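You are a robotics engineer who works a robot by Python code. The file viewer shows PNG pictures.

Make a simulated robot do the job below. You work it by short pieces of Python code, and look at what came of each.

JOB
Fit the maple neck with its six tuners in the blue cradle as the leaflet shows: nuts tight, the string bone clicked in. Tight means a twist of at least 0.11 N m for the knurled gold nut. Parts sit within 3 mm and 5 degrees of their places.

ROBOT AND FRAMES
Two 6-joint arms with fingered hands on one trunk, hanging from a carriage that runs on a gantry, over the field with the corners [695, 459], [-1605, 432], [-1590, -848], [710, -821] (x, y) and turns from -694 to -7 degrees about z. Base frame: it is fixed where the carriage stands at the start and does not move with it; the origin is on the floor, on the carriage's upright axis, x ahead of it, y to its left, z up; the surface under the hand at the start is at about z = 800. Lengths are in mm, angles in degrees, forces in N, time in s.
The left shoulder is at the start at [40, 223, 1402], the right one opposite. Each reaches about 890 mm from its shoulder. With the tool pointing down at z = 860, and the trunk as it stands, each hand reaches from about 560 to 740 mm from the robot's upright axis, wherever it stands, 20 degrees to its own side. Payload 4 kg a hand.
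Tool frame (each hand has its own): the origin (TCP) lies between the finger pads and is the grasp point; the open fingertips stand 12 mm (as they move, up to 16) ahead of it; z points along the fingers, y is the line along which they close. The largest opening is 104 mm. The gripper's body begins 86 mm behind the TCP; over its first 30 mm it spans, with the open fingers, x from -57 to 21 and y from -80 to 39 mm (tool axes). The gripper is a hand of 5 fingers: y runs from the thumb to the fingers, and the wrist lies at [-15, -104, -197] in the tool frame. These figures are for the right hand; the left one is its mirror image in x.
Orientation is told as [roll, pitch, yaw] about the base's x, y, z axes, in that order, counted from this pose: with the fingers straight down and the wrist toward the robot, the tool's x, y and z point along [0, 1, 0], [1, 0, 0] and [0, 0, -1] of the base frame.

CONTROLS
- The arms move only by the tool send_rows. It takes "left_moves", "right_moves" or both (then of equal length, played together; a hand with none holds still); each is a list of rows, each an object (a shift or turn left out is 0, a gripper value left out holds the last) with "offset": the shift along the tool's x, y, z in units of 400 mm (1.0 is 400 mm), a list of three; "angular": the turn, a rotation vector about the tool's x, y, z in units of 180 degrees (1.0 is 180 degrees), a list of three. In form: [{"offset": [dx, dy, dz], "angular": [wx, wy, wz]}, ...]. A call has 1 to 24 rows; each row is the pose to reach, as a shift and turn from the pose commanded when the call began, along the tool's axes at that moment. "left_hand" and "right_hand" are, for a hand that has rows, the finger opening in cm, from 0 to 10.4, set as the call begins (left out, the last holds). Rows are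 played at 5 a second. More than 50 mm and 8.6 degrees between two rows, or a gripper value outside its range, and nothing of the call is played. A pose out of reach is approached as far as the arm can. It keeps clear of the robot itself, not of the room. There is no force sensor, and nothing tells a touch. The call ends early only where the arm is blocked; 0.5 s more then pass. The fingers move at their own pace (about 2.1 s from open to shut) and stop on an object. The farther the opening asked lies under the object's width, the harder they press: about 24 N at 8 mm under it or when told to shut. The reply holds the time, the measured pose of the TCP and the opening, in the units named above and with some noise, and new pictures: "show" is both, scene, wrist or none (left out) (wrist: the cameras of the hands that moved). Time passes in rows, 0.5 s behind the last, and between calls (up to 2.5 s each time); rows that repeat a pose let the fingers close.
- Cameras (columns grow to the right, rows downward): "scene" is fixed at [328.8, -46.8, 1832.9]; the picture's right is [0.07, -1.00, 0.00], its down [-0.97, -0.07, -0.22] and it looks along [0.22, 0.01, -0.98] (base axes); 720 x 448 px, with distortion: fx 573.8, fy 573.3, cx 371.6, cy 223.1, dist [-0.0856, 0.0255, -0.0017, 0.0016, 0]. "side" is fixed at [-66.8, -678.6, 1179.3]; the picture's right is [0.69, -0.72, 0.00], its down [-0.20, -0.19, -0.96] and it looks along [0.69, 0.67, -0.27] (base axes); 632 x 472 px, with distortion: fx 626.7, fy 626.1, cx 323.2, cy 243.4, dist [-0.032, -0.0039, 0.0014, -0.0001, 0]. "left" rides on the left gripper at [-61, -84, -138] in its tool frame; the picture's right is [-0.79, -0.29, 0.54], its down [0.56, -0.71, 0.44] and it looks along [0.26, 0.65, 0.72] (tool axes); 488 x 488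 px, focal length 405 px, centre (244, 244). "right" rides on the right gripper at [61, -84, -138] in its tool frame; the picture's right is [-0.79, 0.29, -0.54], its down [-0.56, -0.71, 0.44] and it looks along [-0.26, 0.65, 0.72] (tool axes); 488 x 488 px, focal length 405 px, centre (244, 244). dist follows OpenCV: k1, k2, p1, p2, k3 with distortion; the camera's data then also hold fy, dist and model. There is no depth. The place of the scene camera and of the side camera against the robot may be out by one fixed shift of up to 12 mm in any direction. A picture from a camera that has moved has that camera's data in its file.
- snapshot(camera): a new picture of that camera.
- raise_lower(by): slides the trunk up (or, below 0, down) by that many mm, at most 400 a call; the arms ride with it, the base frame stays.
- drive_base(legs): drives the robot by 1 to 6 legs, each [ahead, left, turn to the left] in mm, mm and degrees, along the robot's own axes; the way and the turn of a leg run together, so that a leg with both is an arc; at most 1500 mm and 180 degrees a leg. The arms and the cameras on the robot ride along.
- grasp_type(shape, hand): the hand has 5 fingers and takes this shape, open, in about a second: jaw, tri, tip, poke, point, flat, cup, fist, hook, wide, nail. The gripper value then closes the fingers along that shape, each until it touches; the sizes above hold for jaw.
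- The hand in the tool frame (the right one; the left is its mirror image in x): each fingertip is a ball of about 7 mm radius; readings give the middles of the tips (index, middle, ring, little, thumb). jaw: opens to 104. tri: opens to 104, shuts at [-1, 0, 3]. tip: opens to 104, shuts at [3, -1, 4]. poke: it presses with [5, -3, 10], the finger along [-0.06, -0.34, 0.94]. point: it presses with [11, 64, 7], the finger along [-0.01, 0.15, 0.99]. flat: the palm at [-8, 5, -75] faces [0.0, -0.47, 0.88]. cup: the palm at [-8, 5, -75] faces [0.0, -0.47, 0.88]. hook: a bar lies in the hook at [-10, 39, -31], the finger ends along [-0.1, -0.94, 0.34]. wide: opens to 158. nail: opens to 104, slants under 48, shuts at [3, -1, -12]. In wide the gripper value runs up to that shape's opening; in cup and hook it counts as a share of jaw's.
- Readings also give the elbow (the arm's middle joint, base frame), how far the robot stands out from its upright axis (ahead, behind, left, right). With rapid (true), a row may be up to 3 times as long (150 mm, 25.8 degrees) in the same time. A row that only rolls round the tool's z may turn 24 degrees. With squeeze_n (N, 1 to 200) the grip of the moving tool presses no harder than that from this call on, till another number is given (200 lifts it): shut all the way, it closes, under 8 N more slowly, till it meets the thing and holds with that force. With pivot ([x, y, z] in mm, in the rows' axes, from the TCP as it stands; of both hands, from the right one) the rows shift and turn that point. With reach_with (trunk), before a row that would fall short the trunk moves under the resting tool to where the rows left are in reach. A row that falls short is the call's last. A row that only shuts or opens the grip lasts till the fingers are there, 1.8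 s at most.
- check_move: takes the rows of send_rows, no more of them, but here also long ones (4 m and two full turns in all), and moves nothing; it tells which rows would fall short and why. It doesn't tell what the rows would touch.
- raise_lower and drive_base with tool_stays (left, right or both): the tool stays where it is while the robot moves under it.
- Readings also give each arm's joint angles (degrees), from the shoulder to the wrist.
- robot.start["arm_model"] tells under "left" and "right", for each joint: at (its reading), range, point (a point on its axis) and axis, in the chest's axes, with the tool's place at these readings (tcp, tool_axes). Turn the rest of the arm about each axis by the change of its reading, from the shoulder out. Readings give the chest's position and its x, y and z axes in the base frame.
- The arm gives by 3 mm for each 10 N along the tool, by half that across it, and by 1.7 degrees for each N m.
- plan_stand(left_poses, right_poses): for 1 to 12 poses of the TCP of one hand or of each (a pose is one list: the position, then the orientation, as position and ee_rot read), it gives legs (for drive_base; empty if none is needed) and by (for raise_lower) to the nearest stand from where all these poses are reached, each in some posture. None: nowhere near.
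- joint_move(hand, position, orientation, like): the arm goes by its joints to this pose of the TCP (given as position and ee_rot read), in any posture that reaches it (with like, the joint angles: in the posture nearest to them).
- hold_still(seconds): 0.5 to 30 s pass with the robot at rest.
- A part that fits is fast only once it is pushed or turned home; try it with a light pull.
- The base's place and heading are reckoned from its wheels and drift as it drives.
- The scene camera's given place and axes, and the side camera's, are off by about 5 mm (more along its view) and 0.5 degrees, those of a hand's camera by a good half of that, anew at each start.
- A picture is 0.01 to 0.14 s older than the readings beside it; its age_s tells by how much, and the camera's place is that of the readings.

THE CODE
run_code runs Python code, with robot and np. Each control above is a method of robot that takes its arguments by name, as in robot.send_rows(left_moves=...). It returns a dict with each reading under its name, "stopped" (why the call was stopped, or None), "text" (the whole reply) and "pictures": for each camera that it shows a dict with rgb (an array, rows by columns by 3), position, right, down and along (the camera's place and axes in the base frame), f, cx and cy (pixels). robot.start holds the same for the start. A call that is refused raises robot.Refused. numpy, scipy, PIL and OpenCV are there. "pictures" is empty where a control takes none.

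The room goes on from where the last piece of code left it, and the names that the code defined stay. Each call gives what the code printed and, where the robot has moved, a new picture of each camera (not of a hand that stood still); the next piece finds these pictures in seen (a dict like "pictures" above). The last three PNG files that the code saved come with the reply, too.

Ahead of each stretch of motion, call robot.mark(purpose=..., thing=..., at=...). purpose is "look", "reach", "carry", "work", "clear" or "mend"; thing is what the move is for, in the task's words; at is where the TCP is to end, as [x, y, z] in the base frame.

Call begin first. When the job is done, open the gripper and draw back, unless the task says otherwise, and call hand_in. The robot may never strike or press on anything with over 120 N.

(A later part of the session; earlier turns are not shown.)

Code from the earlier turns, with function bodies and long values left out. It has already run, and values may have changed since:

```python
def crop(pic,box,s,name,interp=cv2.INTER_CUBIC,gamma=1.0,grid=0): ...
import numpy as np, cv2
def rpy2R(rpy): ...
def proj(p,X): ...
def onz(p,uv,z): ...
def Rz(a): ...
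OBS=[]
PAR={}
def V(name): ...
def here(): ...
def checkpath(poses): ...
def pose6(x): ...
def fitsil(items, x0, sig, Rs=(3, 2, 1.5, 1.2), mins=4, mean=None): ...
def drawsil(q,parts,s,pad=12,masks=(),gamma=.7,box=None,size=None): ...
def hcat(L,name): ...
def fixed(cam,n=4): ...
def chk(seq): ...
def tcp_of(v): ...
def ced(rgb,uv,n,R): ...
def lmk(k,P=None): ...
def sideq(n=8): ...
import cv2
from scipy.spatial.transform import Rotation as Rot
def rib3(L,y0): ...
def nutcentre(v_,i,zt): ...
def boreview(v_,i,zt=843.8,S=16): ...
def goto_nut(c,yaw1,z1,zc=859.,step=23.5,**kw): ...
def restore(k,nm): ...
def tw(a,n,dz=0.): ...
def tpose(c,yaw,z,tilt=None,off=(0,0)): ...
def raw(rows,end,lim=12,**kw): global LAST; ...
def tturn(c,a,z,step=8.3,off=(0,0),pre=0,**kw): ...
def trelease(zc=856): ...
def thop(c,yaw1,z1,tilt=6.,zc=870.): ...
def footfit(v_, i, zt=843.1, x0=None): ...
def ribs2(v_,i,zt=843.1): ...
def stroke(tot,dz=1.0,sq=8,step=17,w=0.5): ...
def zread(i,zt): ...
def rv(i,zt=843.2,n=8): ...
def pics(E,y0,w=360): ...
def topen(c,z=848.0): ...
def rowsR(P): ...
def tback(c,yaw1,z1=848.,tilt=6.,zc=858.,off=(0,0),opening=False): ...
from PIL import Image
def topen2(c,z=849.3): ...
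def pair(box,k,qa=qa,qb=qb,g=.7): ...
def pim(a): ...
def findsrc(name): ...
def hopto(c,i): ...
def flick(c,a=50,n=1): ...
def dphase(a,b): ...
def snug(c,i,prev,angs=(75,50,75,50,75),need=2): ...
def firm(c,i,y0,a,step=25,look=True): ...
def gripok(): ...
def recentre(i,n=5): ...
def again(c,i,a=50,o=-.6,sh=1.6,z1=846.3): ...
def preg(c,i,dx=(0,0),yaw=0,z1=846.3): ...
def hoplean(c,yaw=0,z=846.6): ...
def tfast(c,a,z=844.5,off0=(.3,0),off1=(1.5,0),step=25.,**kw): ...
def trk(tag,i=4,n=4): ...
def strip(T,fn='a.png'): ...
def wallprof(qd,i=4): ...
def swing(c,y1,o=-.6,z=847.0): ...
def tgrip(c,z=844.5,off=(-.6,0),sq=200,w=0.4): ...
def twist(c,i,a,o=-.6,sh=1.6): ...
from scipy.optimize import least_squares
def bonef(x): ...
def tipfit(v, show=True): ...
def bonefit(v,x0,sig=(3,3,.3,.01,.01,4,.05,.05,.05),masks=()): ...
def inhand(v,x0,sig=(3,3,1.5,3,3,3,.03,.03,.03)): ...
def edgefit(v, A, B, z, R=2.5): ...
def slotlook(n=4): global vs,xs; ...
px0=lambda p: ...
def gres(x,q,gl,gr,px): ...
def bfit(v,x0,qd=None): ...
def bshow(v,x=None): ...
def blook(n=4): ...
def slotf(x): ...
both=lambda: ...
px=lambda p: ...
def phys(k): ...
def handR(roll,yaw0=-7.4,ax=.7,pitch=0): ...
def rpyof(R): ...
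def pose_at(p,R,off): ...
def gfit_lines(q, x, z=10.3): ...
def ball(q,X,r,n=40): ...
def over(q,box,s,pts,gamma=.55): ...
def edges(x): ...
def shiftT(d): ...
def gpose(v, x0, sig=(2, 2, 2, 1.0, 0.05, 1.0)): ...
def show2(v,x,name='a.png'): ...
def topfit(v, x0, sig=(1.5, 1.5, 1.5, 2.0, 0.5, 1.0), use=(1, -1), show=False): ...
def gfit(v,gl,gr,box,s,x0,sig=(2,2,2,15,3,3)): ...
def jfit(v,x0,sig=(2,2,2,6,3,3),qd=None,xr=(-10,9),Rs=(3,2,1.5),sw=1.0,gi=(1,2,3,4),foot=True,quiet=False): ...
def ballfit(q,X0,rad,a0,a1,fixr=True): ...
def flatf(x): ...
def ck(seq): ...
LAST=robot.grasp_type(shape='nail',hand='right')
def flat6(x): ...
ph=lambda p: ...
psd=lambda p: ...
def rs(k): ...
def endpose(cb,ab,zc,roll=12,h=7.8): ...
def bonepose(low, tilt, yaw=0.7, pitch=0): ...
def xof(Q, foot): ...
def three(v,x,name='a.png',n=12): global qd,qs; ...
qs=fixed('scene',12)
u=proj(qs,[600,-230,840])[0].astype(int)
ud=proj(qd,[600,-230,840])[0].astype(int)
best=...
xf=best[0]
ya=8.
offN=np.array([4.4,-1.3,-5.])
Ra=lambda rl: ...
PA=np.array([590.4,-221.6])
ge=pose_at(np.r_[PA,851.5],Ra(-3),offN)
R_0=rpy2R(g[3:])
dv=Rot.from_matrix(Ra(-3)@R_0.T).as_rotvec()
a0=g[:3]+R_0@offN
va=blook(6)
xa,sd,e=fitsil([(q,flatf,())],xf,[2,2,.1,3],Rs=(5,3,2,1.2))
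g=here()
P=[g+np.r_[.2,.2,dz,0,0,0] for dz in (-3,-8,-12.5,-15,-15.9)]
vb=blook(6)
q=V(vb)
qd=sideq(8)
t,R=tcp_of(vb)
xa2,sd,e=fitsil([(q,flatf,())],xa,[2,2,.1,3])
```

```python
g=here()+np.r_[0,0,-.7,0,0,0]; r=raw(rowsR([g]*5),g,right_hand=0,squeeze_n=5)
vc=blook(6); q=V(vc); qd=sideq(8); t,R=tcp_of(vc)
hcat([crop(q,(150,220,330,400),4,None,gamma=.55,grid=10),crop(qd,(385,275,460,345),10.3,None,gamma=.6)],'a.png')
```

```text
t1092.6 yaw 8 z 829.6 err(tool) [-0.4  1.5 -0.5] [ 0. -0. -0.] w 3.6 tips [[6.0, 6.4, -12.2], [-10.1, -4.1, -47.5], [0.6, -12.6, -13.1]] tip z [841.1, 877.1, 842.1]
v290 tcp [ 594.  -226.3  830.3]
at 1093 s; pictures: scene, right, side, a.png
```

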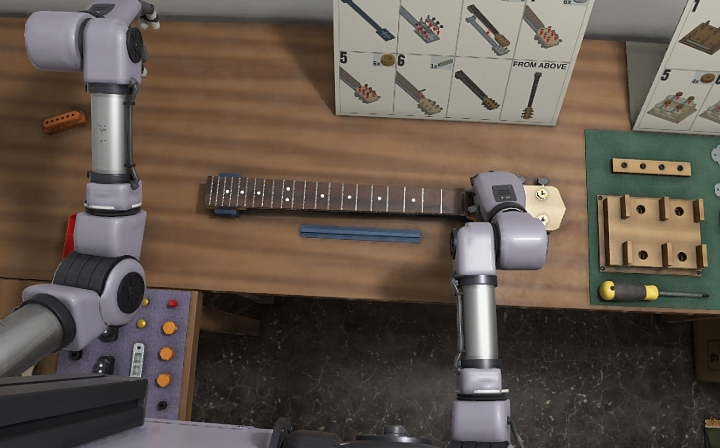

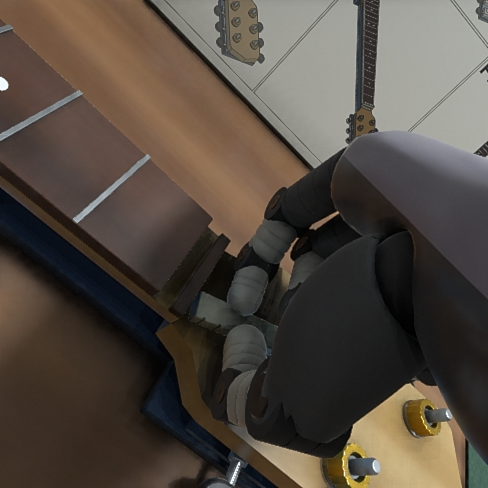

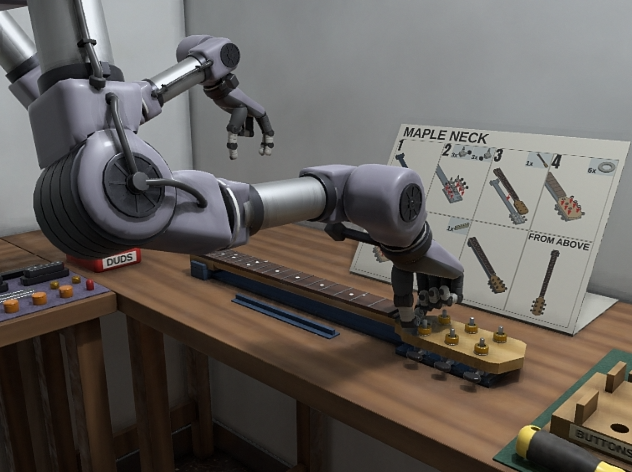

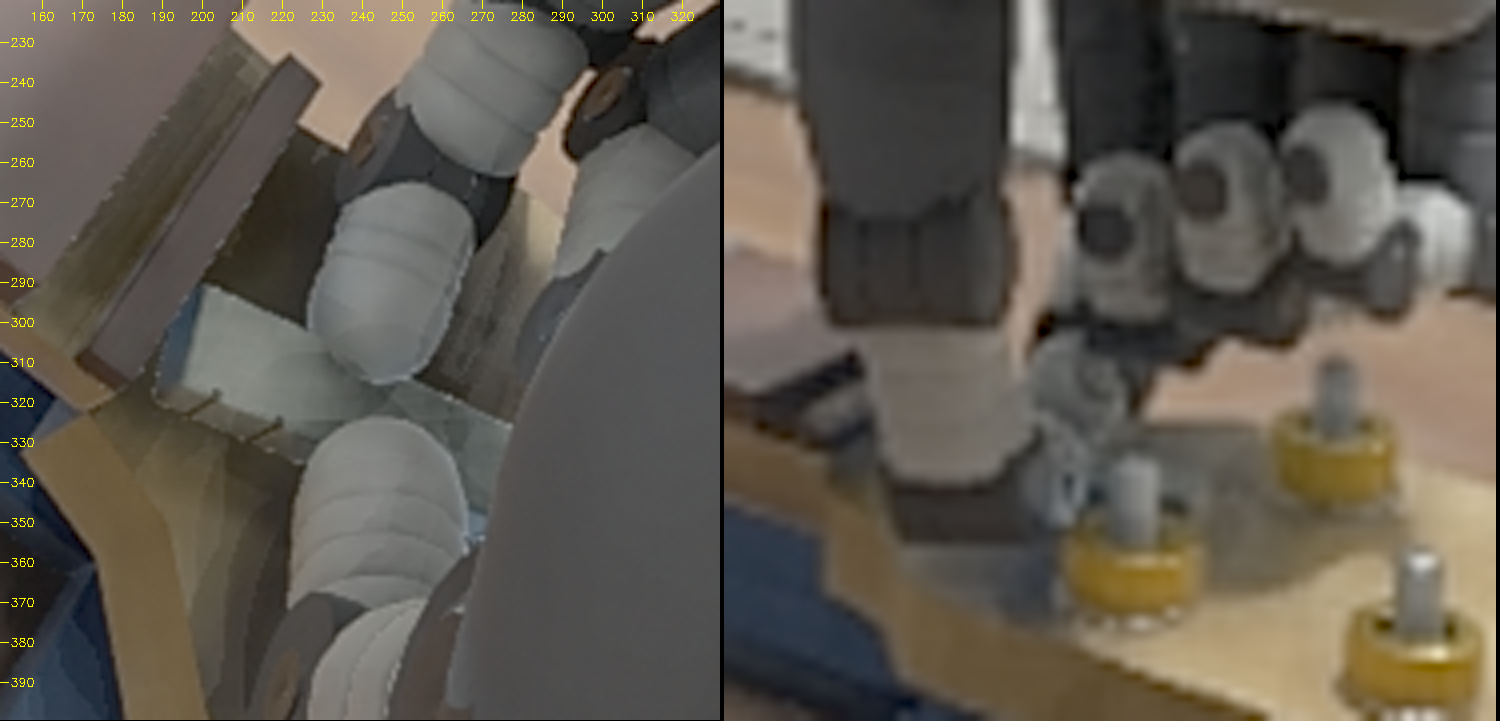

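```python
def flatfit(v,x0,sig,Rs=(3,2,1.5),xs_foot=(20,18,16,14,12,10,-3,-5,-7,-9,-11),xs_top=(20.5,19.5,15.5,14.5,13.5,12.5,8.5),pr=True):
    # flat bone (local +x toward the end the camera sees, -y the foot side): edges of its upper face, lower edge of the grooved face, the end's edges
    q=V(v); rgb=np.asarray(q['rgb'],np.float32); x=np.array(x0,float); m0=x.copy(); ys=np.linspace(-4,4,7); f=lambda a,b,c:np.stack(np.broadcast_arrays(np.array(a,float),b,c),1)
    Ls=[f(xs_foot,-5.15,6.),f(xs_top,5.15,6.),f(xs_top,5.15,0.),f(21.45,ys,6.),f(21.45,ys,0.)]
    for Rr in Rs:
        t_,Q=pose6(x); D=[]
        for L in Ls:
            uv=proj(q,t_+L@Q.T); d=uv[0]-uv[-1]; d/=np.linalg.norm(d); n=np.tile([-d[1],d[0]],(len(uv),1)); off,st_=ced(rgb,uv,n,Rr); ok=st_>1.5; D.append((L[ok],(uv+off[:,None]*n)[ok],n[ok]))
        def res(k):
            t_,Q=pose6(k); r=np.concatenate([((proj(q,t_+L@Q.T)-U)*n).sum(1) for L,U,n in D if len(L)]); return np.r_[np.sign(r)*np.sqrt(np.log1p((r/.4)**2)),(k-m0)/np.array(sig)]
        s=least_squares(res,x); x=s.x
    t,R=tcp_of(v); t_,Q=pose6(x)
    if pr: print(v,np.round(x,2),'rms',np.round(np.std(s.fun[:-6])*.4,2),'in tool',np.round(R.T@(t_-t),2),np.round(np.degrees(np.arctan2(*(R.T@Q[:,0])[1::-1])),1))
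    return x,np.vstack([t_+L@Q.T for L in Ls])
zc=(t+R@offN)[2]-.2
Cn=[((21.45,-5.15,6),(205,284)),((21.45,5.15,6),(181,383)),((21.45,5.15,0),(155,398)),((17.5,5.15,6),(218,392)),((10.5,5.15,6),(283,420))]
s=least_squares(lambda k:np.concatenate([proj(q,np.r_[k[:2],zc]+Rz(k[2])@np.array(a))[0]-ph(b) for a,b in Cn]),[591,-222,108]); print(s.x,np.round(s.fun,1))
xc,pts=flatfit(vc,np.r_[s.x[:2],zc,0,0,s.x[2]],[1,1,.05,.1,.1,2])
Image.fromarray(over(q,(170,270,300,370),9,[((255,0,0),proj(q,pts))],gamma=.5)).save('a.png')
```

```text
[ 591.17 -224.06  109.85] [-0.3 -0.4  0.7 -0.7 -0.8  0.2  0.5  0.8 -0.1  0.1]
v290 [ 590.68 -224.23  834.89    0.02   -0.01  109.22] rms 0.34 in tool [ 2.3  -2.92 -4.71] -11.3
at 1093 s; pictures: a.png
```

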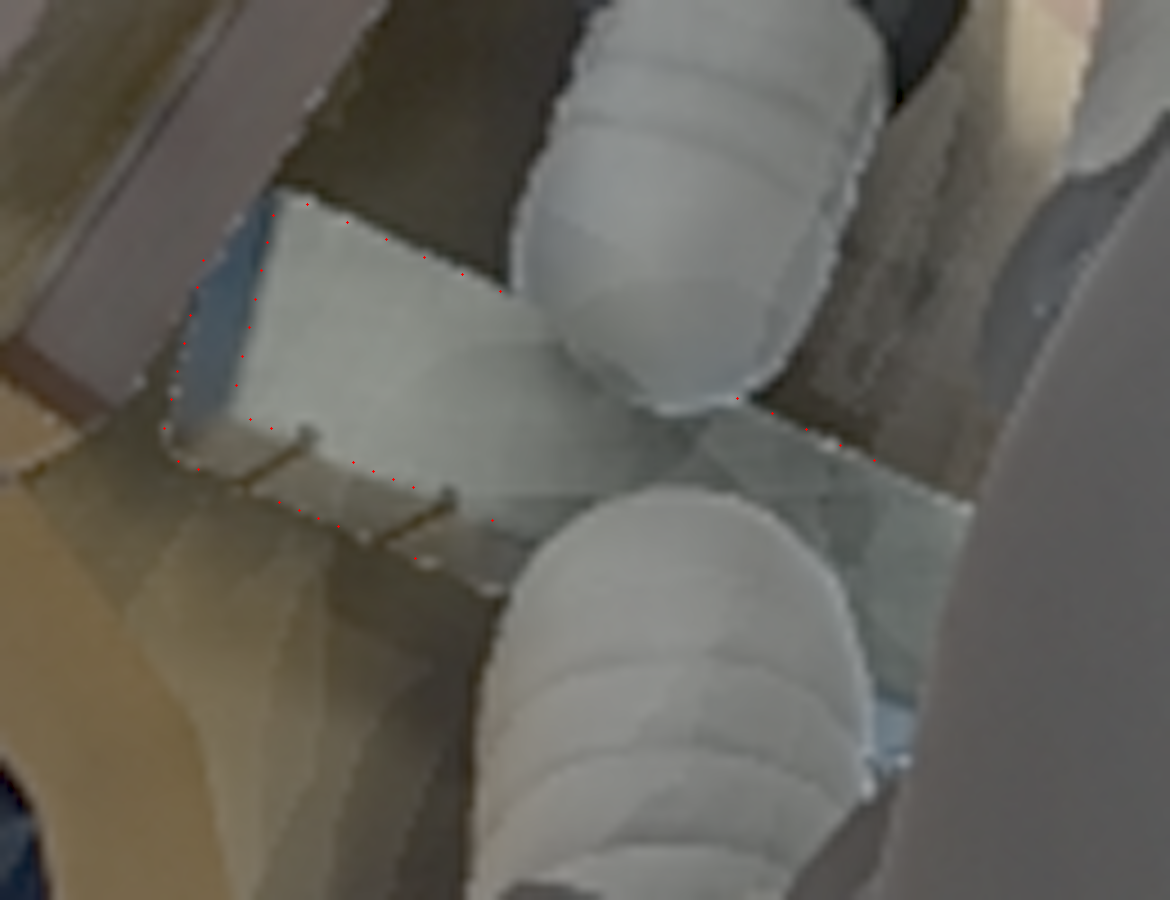

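```python
t_,Q=pose6(xc); QF=R.T@Q; TF=R.T@(t_-t)
def flatpose(c,yaw=.7):
    Rh=Rz(yaw)@QF.T; return np.r_[np.array(c,float)-Rh@TF,rpyof(Rh)]
g1=flatpose([594.3,-189.3,844.8+3+1.5]); g=here(); R_0=rpy2R(g[3:]); a0=g[:3]+R_0@TF; a1=g1[:3]+rpy2R(g1[3:])@TF; dy_=g1[5]-g[5]; print(np.round(g1,1),a0,dy_)
P=[]
for u_,z,s_ in ((-.01,838.5,0),(-.01,846,0),(0,853.5,.025),(.04,858,.085),(.12,859.5,.16),(.22,860,.238),(.33,860,.316),(.45,860,.394),(.57,859.5,.472),(.68,859,.55),(.78,858.5,.628),(.86,857.5,.706),(.92,856.5,.784),(.96,855,.86),(.99,853,.93),(1,851,.98),(1,a1[2],1)):
    P.append(pose_at(np.r_[a0[:2]+(a1[:2]-a0[:2])*u_,z],rpy2R(np.r_[g[3:5]+(g1[3:5]-g[3:5])*s_,g[5]+dy_*s_]),TF))
print(checkpath(P)); txt=robot.check_move(right_moves=rowsR(P))['text']; print(txt[:200])
assert 'every row' in txt
robot.mark(purpose='carry',thing='string bone',at=[float(a) for a in P[-1][:3]])
r=raw(rowsR(P),P[-1])
vk=blook(6); q=V(vk); t,R=tcp_of(vk); qd=sideq(8)
xk,pts=flatfit(vk,xof(R@QF,t+R@TF)[:6],[1,1,.2,.5,.5,1.5])
hcat([over(q,(160,240,310,400),5,[((255,0,0),proj(q,pts))],gamma=.55),crop(qd,(365,275,435,330),11,None,gamma=.6)],'a.png')
```

```text
[ 591.3 -191.7  844.7   -2.9   -0.5 -100.6] [ 589.29 -223.72  834.2 ] -108.61590675724145
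(True, np.float64(18.5))
every row is in reach
right fingertips at the last pose, as now bent (base frame): [[599.0, -199.0, 855.0], [586.0, -187.0, 892.0], [572.0, -180.0, 900.0], [557.0, -174.0, 907.0], [596.0, -179.0, 856.
t1096.5 yaw -101 z 844.7 err(tool) [-0.1  0.5 -0.5] [0.2 0.1 0.1] w 0.3 tips [[6.5, 4.2, -14.1], [-9.6, -3.4, -56.9], [-0.5, -10.9, -13.2]] tip z [858.0, 901.5, 857.3]
v291 tcp [ 592.  -191.4  844.3]
v291 [ 593.99 -188.73  848.83    0.01   -0.03    0.51] rms 0.43 in tool [ 1.23 -2.97 -4.65] -11.2
at 1096 s; pictures: scene, right, side, a.png
```

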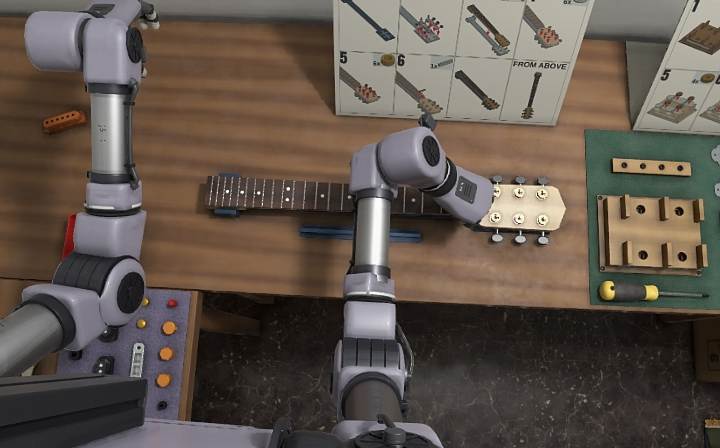

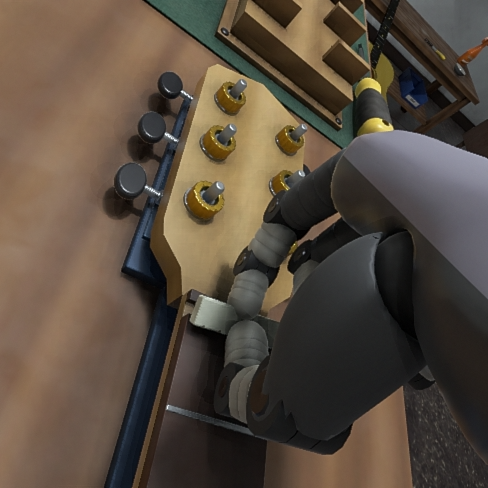

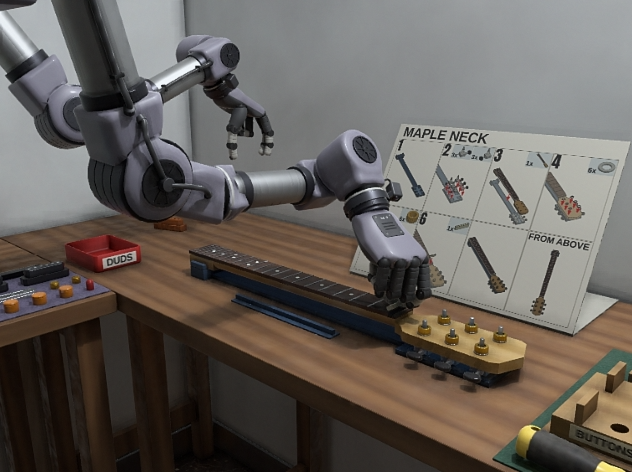

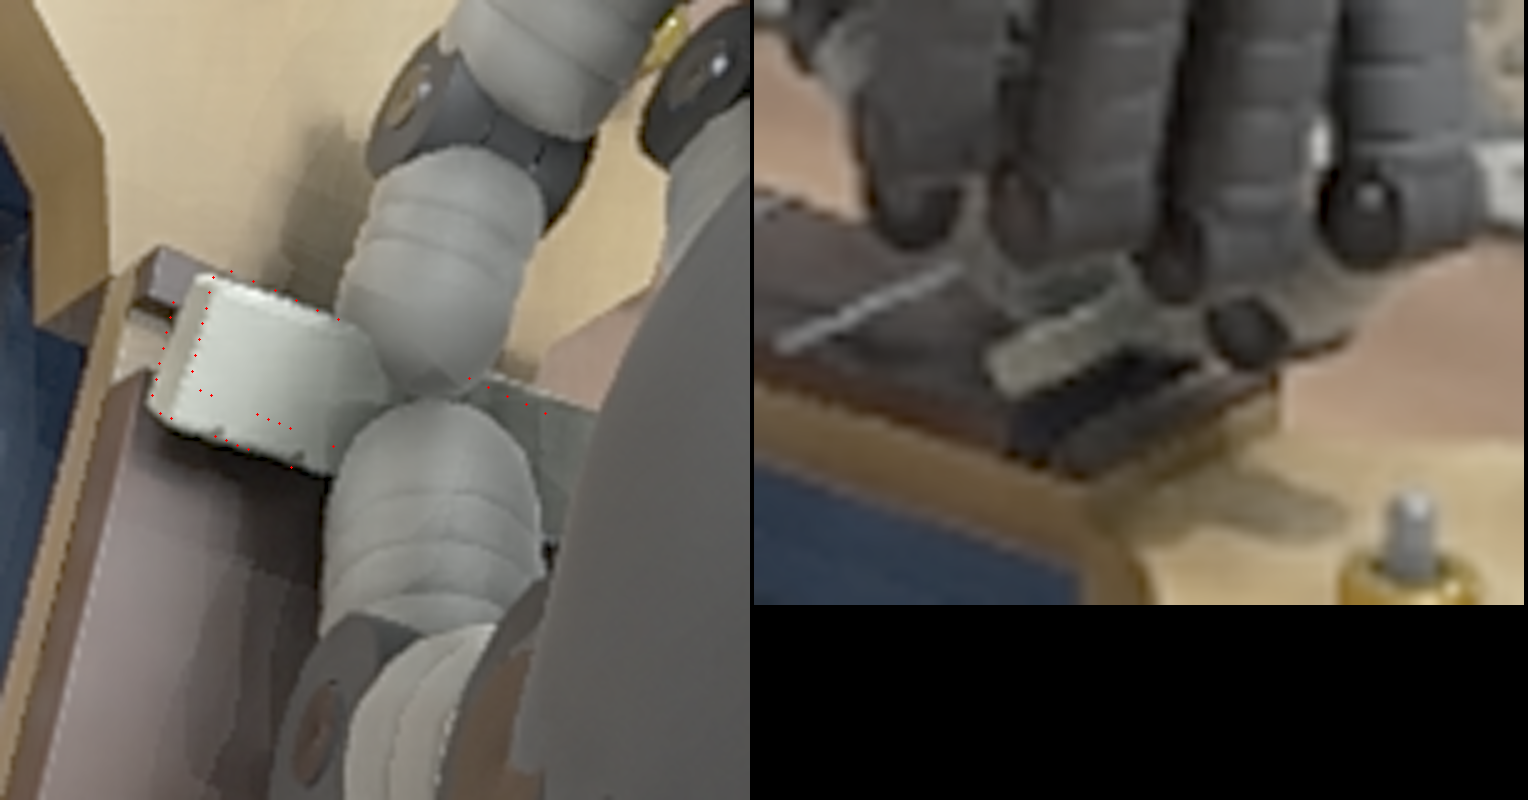

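```python
vk2=blook(8); q=V(vk2); t,R=tcp_of(vk2); qd=sideq(12)
A_=crop(q,(175,280,290,365),11,None,gamma=.6,grid=10); Image.fromarray(A_).save('a.png')
crop(qd,(375,290,420,322),28,'b.png',gamma=.55,grid=5)
print(np.abs(np.asarray(V(vk)['rgb'],float)-np.asarray(q['rgb'],float))[290:340,190:240].mean(), [o[1] for o in OBS if o[0]==vk2], PAR.get('n_'+vk2))
```

```text
v292 tcp [ 592.  -191.4  844.3]
1.506483358724912 [] [0. 0. 0. 0. 0. 0.]
at 1096 s; pictures: a.png, b.png
```

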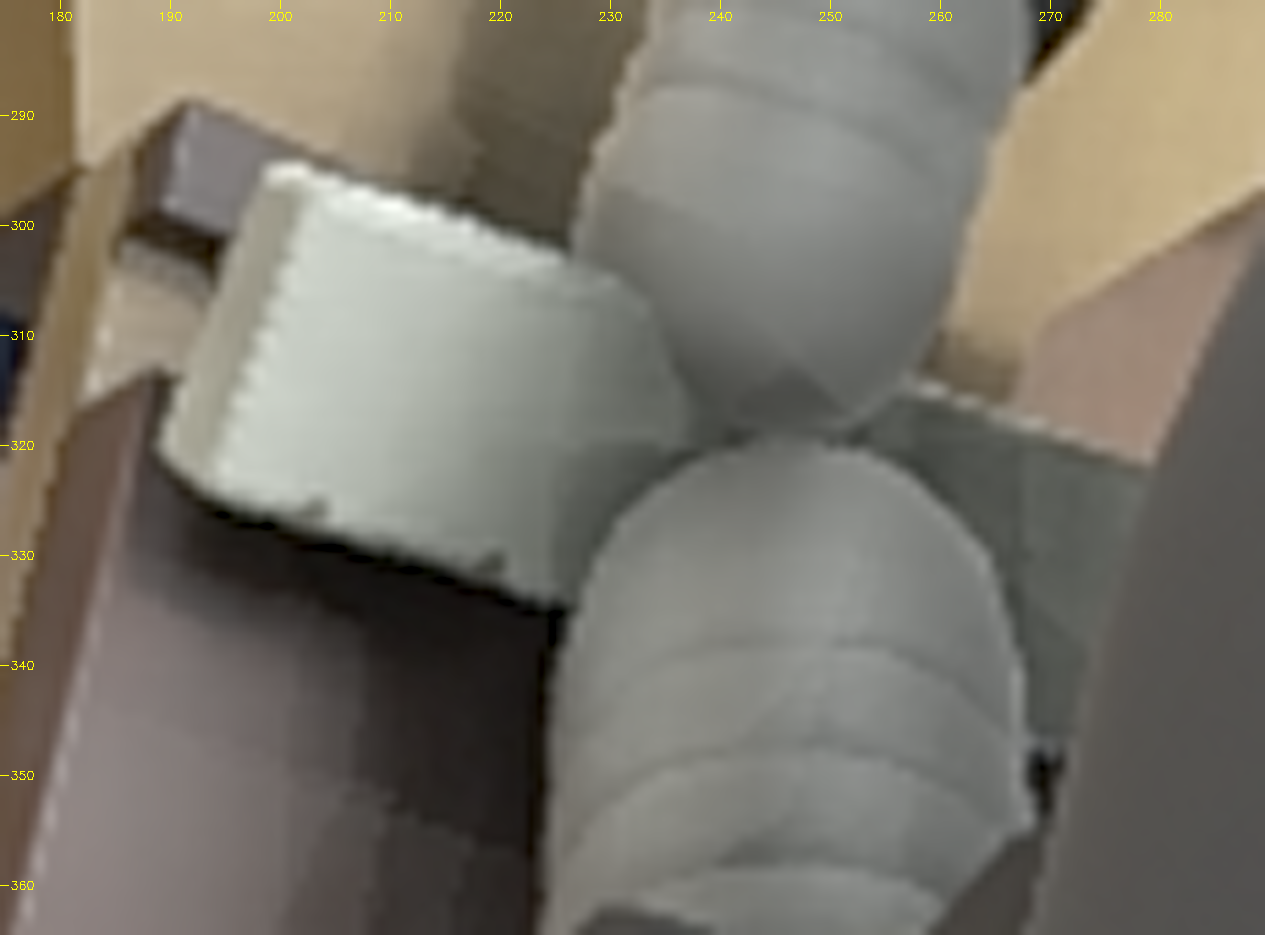

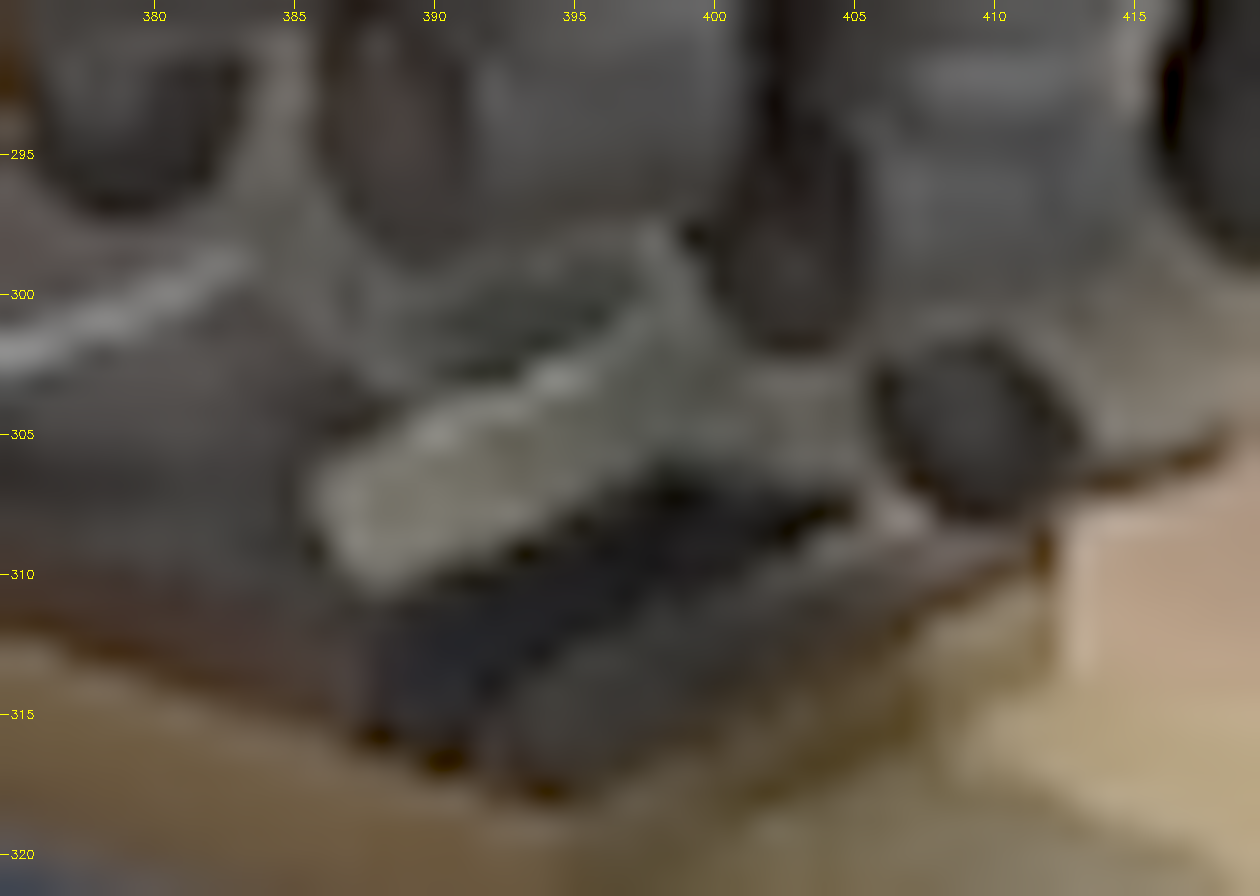

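```python
p11=lambda p:[p[0]/11+175-.5,p[1]/11+280-.5]; p28=lambda p:[p[0]/28+375-.5,p[1]/28+290-.5]
Ch=[((21.45,-5.15,0),(268,170)),((21.45,-5.15,6),(303,200)),((21.45,5.15,6),(212,495)),((21.45,5.15,0),(160,445)),((17.5,5.15,6),(310,522)),((10.5,5.15,6),(485,575))]
def online(q,P0,dirn,uv): 
    a=proj(q,P0)[0]; b=proj(q,P0+dirn*10)[0]; d=(b-a)/np.linalg.norm(b-a); return d[0]*(uv[1]-a[1])-d[1]*(uv[0]-a[0])
x0=xof(R@QF,t+R@TF)[:6]
def rs(k):
    t_,Q=pose6(k); r=[proj(q,t_+Q@np.array(a))[0]-p11(b) for a,b in Ch]
    r.append([online(q,t_+Q@[-10,-5.15,0],Q[:,0],p11((1140,462)))])
    r.append([2*online(qd,t_+Q@[-15,-5.15,0],Q[:,0],p28((385,595))),2*online(qd,t_+Q@[-15,-5.15,0],Q[:,0],p28((640,470))),1*online(qd,t_+Q@[-15,-5.15,6],Q[:,0],p28((400,425)))])
    r.append(proj(qd,t_+Q@[-21.45,-5.15,0])[0]-p28((385,595)))
    r.append((k-x0)/np.array([3,3,3,60,2,2])); return np.concatenate(r)
s=least_squares(rs,x0+[0,0,0,-35,0,0]); xk=s.x; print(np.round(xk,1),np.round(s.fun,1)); t_,Q=pose6(xk)
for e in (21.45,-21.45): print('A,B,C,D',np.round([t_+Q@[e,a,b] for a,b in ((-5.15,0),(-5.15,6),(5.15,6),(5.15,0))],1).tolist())
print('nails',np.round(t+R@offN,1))
for nm,p,z in (('fretboard corner',(150,372),844.8),('lip outer',(190,100),842.2),('lip inner',(165,212),842.2),('floor lip',(122,245),839.8),('floor fb',(80,408),839.8)): print(nm,np.round(onz(q,np.array([p11(p)]),z)[0],1))
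for i in range(6):
    print(i,np.round(proj(q,lmk('q%d'%i))[0],1))
crop(q,(160,60,320,230),5.5,'a.png',gamma=.7,grid=10)
print(findsrc('look')[-1][1]); print(findsrc('locate')[-1][1])
```

```text
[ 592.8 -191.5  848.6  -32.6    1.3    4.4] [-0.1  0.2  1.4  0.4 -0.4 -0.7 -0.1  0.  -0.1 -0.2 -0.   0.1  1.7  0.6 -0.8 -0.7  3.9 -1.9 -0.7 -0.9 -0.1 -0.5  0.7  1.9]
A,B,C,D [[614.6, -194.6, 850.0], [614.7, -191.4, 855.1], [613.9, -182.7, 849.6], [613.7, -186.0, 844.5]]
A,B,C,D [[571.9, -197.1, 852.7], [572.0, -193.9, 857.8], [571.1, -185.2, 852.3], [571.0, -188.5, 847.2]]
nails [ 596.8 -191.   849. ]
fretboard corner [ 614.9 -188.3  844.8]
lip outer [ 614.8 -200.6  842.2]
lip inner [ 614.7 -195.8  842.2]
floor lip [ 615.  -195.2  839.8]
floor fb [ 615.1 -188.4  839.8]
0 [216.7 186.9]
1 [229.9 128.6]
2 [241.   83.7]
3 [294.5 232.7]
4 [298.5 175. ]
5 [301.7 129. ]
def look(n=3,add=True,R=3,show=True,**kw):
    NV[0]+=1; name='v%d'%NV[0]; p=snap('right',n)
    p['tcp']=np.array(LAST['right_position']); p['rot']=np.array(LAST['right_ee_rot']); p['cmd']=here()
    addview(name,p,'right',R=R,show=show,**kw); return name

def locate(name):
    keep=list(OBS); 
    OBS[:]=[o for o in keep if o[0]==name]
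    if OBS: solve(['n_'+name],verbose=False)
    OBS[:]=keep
at 1096 s; pictures: a.png
```

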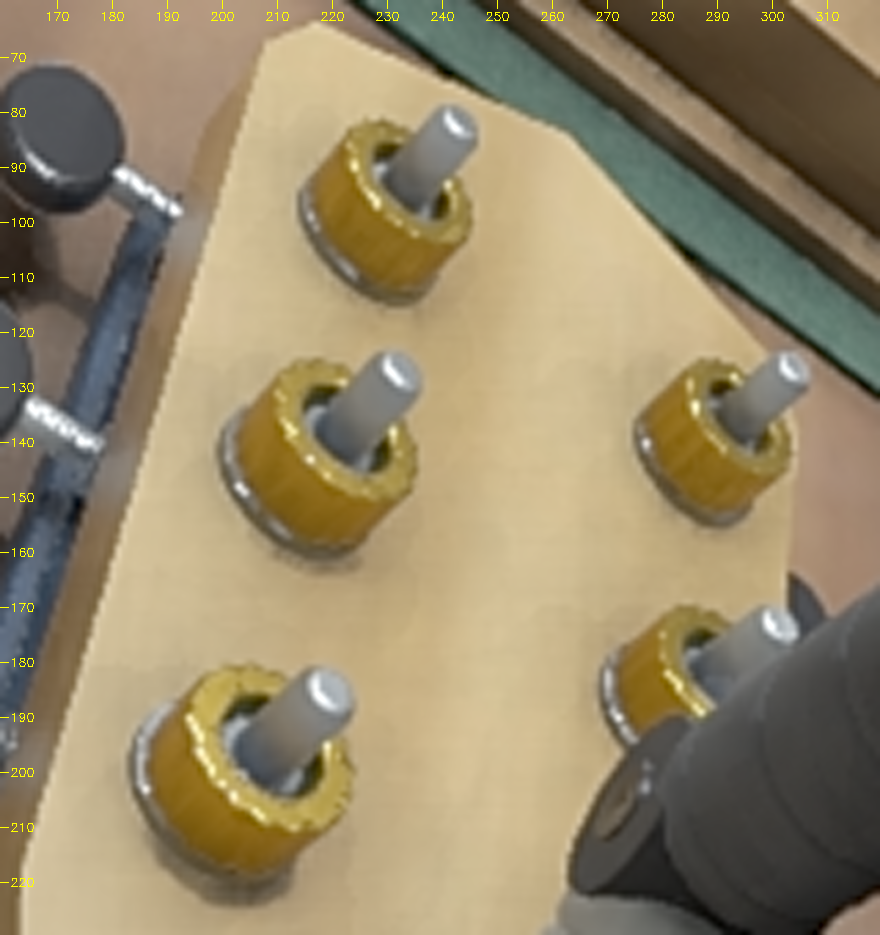

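```python
def rs(k):
    t_,Q=pose6(k); r=[proj(q,t_+Q@np.array(a))[0]-p11(b) for a,b in Ch]
    r.append([online(q,t_+Q@[-10,-5.15,0],Q[:,0],p11((1140,462)))])
    r.append([2*online(qd,t_+Q@[-15,5.15,0],Q[:,0],p28((385,595))),2*online(qd,t_+Q@[-15,5.15,0],Q[:,0],p28((640,470)))])
    r.append((k-x0)/np.array([3,3,3,60,2,2])); return np.concatenate(r)
s=least_squares(rs,x0+[0,0,0,-35,0,0]); xk=s.x; print(np.round(xk,1),np.round(s.fun,1)); t_,Q=pose6(xk)
for e in (21.45,-21.45): print('A,B,C,D',np.round([t_+Q@[e,a,b] for a,b in ((-5.15,0),(-5.15,6),(5.15,6),(5.15,0))],1).tolist())
def alledges(x):
    t_,Q=pose6(x); E=[]
    for a in (-5.15,5.15):
        for b in (0,6): E.append(np.c_[np.linspace(-21.45,21.45,30),np.full(30,a),np.full(30,b)])
    for e in (-21.45,21.45):
        for b in (0,6): E.append(np.c_[np.full(8,e),np.linspace(-5.15,5.15,8),np.full(8,b)])
        for a in (-5.15,5.15): E.append(np.c_[np.full(6,e),np.full(6,a),np.linspace(0,6,6)])
    return t_+np.vstack(E)@Q.T
hcat([over(q,(175,280,290,365),7,[((255,0,0),proj(q,alledges(xk)))],gamma=.6),over(qd,(378,292,415,322),19.8,[((255,0,0),proj(qd,alledges(xk)))],gamma=.55)],'a.png')
```

```text
[ 593.2 -191.6  849.   -32.8    0.3    5.3] [-0.5  0.   1.2  0.4 -0.4 -0.6 -0.3 -0.  -0.  -0.2  0.  -0.1  0.6  0.5 -0.3 -0.6 -0.9  0.1 -0.5  0.2  2.3]
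A,B,C,D [[615.1, -194.3, 850.6], [615.1, -191.0, 855.7], [614.1, -182.4, 850.1], [614.1, -185.6, 845.1]]
A,B,C,D [[572.4, -197.5, 853.0], [572.4, -194.3, 858.0], [571.4, -185.6, 852.5], [571.4, -188.9, 847.4]]
at 1096 s; pictures: a.png
```

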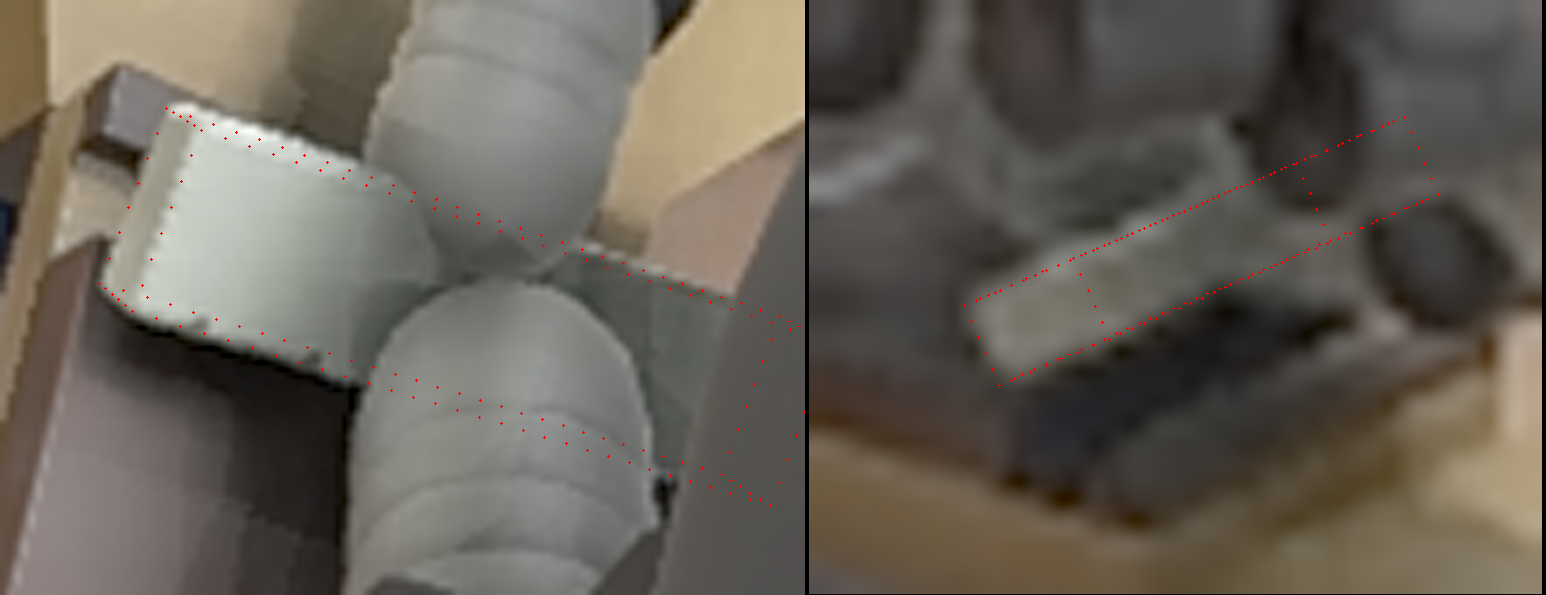

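```python
g=here(); P=[g+np.r_[0,dy,dz,0,0,0] for dy,dz in ((.8,-.6),(1.0,-1.8),(.6,-3.0),(.2,-4.0),(0,-4.4))]
r=raw(rowsR(P),P[-1])
vl=blook(8); q=V(vl); t,R=tcp_of(vl); qd=sideq(12); print('nails',np.round(t+R@offN,1))
hcat([crop(q,(175,275,290,365),7.5,None,gamma=.6,grid=10),crop(qd,(378,292,415,325),18,None,gamma=.55,grid=5)],'a.png')
```

```text
t1097.5 yaw -101 z 840.3 err(tool) [0.9 1.4 1.1] [0.2 0.1 0.2] w 0.9 tips [[6.5, 4.2, -14.1], [-9.6, -3.4, -56.9], [-0.5, -10.9, -13.2]] tip z [855.2, 898.7, 854.5]
v293 tcp [ 592.  -191.4  840.2]
nails [ 596.8 -190.9  844.9]
at 1098 s; pictures: scene, side, a.png
```

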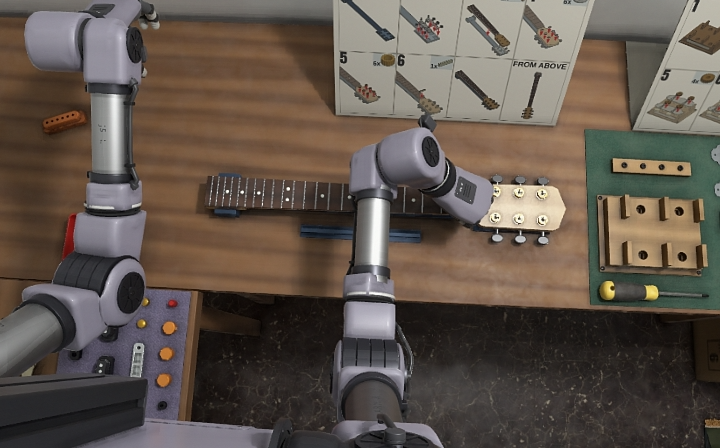

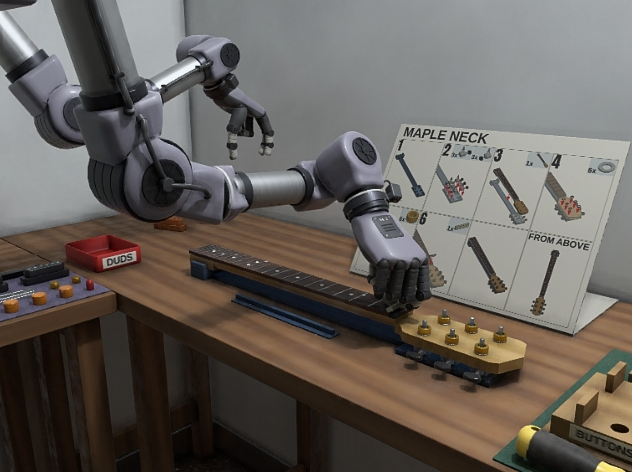

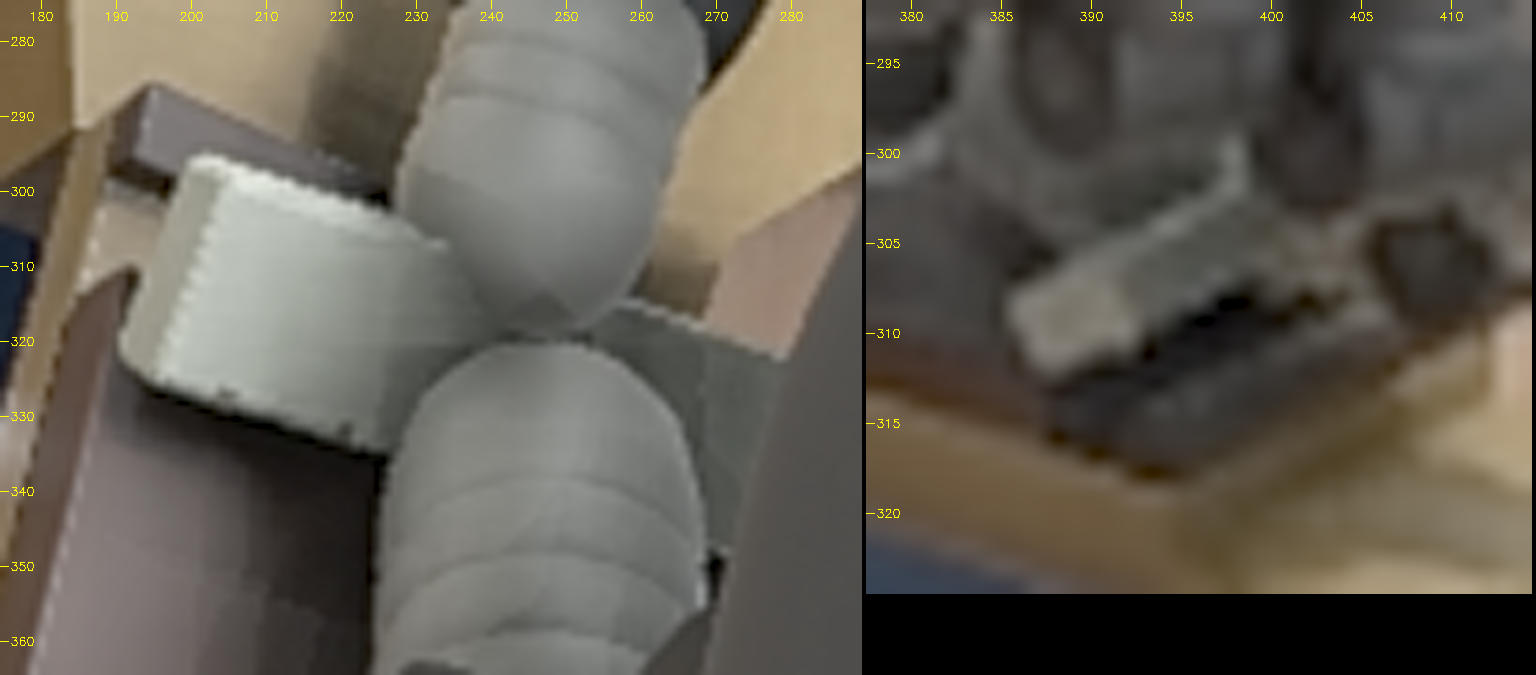

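```python
p75=lambda p:[p[0]/7.5+175-.5,p[1]/7.5+275-.5]; p18=lambda p:[(p[0]-866)/18+378-.5,p[1]/18+292-.5]
qa=V(vk2)
def track(qa,qb,X,r=9):
    ga=np.asarray(qa['rgb'],np.float32); gb=np.asarray(qb['rgb'],np.float32); ua=proj(qa,X)[0]; ub=proj(qb,X)[0]; best=[]
    pa_=cv2.getRectSubPix(ga,(2*r+1,2*r+1),tuple(map(float,ua)))
    def f(d): 
        pb_=cv2.getRectSubPix(gb,(2*r+1,2*r+1),tuple(map(float,ub+d))); return ((pa_-pa_.mean())/pa_.std()-(pb_-pb_.mean())/pb_.std()).ravel()
    c=min(((f(np.array([a,b]))**2).sum(),a,b) for a in np.arange(-5,5.1,.5) for b in np.arange(-5,5.1,.5)); s=least_squares(f,np.array(c[1:])+.01,diff_step=None,x_scale=1,jac=lambda d:np.c_[(f(d+[.1,0])-f(d-[.1,0]))/.2,(f(d+[0,.1])-f(d-[0,.1]))/.2]); return ub+s.x
FE=[np.array([614.8,-200.6,842.2]),np.array([615,-152.8,845.3])]+[lmk('q%d'%i)+[0,0,-3] for i in (0,1,2,5)]
def reloc(v,ref=None,FE=FE):
    qb=V(v); qa_=V(ref or vk2); U=[track(qa_,qb,X,7) for X in FE]
    s=least_squares(lambda d:np.concatenate([proj(dict(qb,position=qb['position']+d[:3]),X)[0]+d[3:5]-u for X,u in zip(FE,U)]+[d[:3]/3,d[3:5]/.7*.3]),np.zeros(5),loss='soft_l1',f_scale=.3)
    print('reloc',np.round(s.x,2),np.round(np.abs(s.fun[:-5]).max(),2)); return dict(qb,position=qb['position']+s.x[:3],cx=qb['cx']+s.x[3],cy=qb['cy']+s.x[4])
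q=reloc(vl)
Ch=[((21.45,-5.15,0),(192,158)),((21.45,-5.15,6),(222,185)),((21.45,5.15,6),(157,385)),((21.45,5.15,0),(120,352)),((17.5,5.15,6),(228,397)),((10.5,5.15,6),(345,433))]
def rs(k):
    t_,Q=pose6(k); r=[proj(q,t_+Q@np.array(a))[0]-p75(b) for a,b in Ch]
    r.append([online(q,t_+Q@[-10,-5.15,0],Q[:,0],p75((785,360)))])
    r.append(1.5*(proj(qd,t_+Q@[-21.45,5.15,0])[0]-p18((1040,380)))); r.append(1.5*(proj(qd,t_+Q@[-21.45,5.15,6])[0]-p18((1005,295))));  r.append(1.5*(proj(qd,t_+Q@[-21.45,-5.15,0])[0]-p18((1142,342))))
    r.append([((t_+Q@[21.45,5.15,0])[2]-844.3)*1.5]); return np.concatenate(r)
s=least_squares(rs,xk+[0,0,-2,0,0,0]); xl=s.x; print(np.round(xl,1),np.round(s.fun,1)); t_,Q=pose6(xl)
for e in (21.45,-21.45): print('A,B,C,D',np.round([t_+Q@[e,a,b] for a,b in ((-5.15,0),(-5.15,6),(5.15,6),(5.15,0))],1).tolist())
hcat([over(q,(175,275,290,365),7,[((255,0,0),proj(q,alledges(xl))),((0,255,0),proj(q,np.c_[np.linspace(572,615,20),np.linspace(-188.8,-188.3,20),np.full(20,844.8)]))],gamma=.6),over(qd,(378,292,415,325),19,[((255,0,0),proj(qd,alledges(xl)))],gamma=.55)],'a.png')
```

```text
reloc [-0.01  0.56  1.76  0.22  0.24] 0.22
[ 593.3 -190.7  847.4  -31.    -2.1    6.4] [-0.8  0.4  1.  -0.3  0.1 -0.6 -0.4 -0.  -0.2  0.4  0.1  0.2 -0.5 -0.3 -0.3 -0.1  0.7 -0.4 -0.4 -0.1]
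A,B,C,D [[615.2, -192.8, 849.5], [615.0, -189.7, 854.7], [613.9, -180.9, 849.4], [614.1, -184.0, 844.2]]
A,B,C,D [[572.6, -197.3, 850.5], [572.3, -194.3, 855.6], [571.3, -185.5, 850.3], [571.5, -188.6, 845.2]]
at 1098 s; pictures: a.png
```

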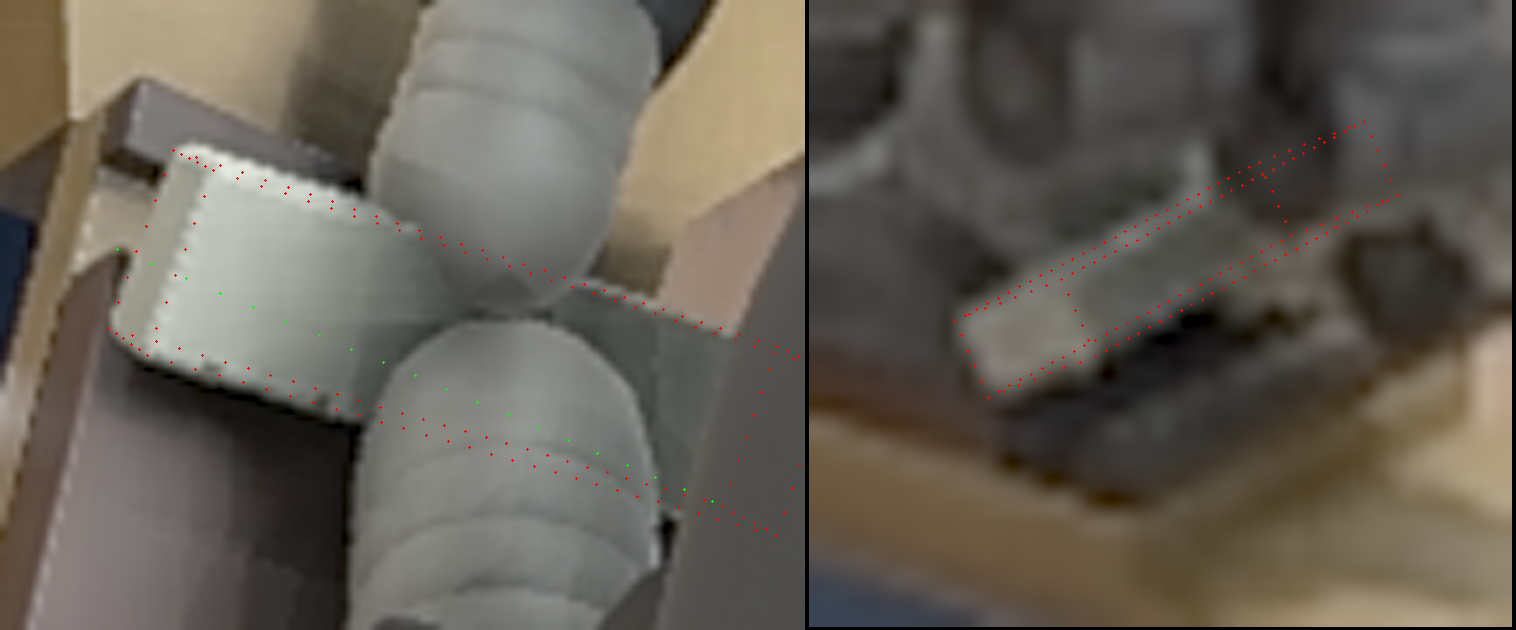

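```python
def turn_about(g,c,ang,d=(0,0,0)):
    g=np.array(g,float); c=np.r_[c[:2],0]; return np.r_[Rz(ang)@(g[:3]-c)+c+np.array(d,float),g[3:5],g[5]+ang]
g=here(); P=[turn_about(g,[614.1,-184],a,[.3,0,dz]) for a,dz in ((-.8,2.0),(-3.4,2.7),(-5.5,2.6))]
r=raw(rowsR(P),P[-1])
vm=blook(8); q=reloc(vm); qd=sideq(12)
hcat([crop(q,(175,275,290,365),7.5,None,gamma=.6,grid=10),crop(qd,(378,292,415,325),18,None,gamma=.55,grid=5)],'a.png')
```

```text
t1098.6 yaw -106 z 842.9 err(tool) [ 1.1  0.6 -0.6] [-0.1 -0.1  0.1] w 0.3 tips [[6.5, 4.2, -14.1], [-9.6, -3.4, -56.9], [-0.5, -10.9, -13.2]] tip z [856.1, 899.6, 855.4]
v294 tcp [ 592.  -189.2  841. ]
reloc [-0.56 -0.3   1.72  0.05  0.24] 0.29
at 1099 s; pictures: scene, right, side, a.png
```

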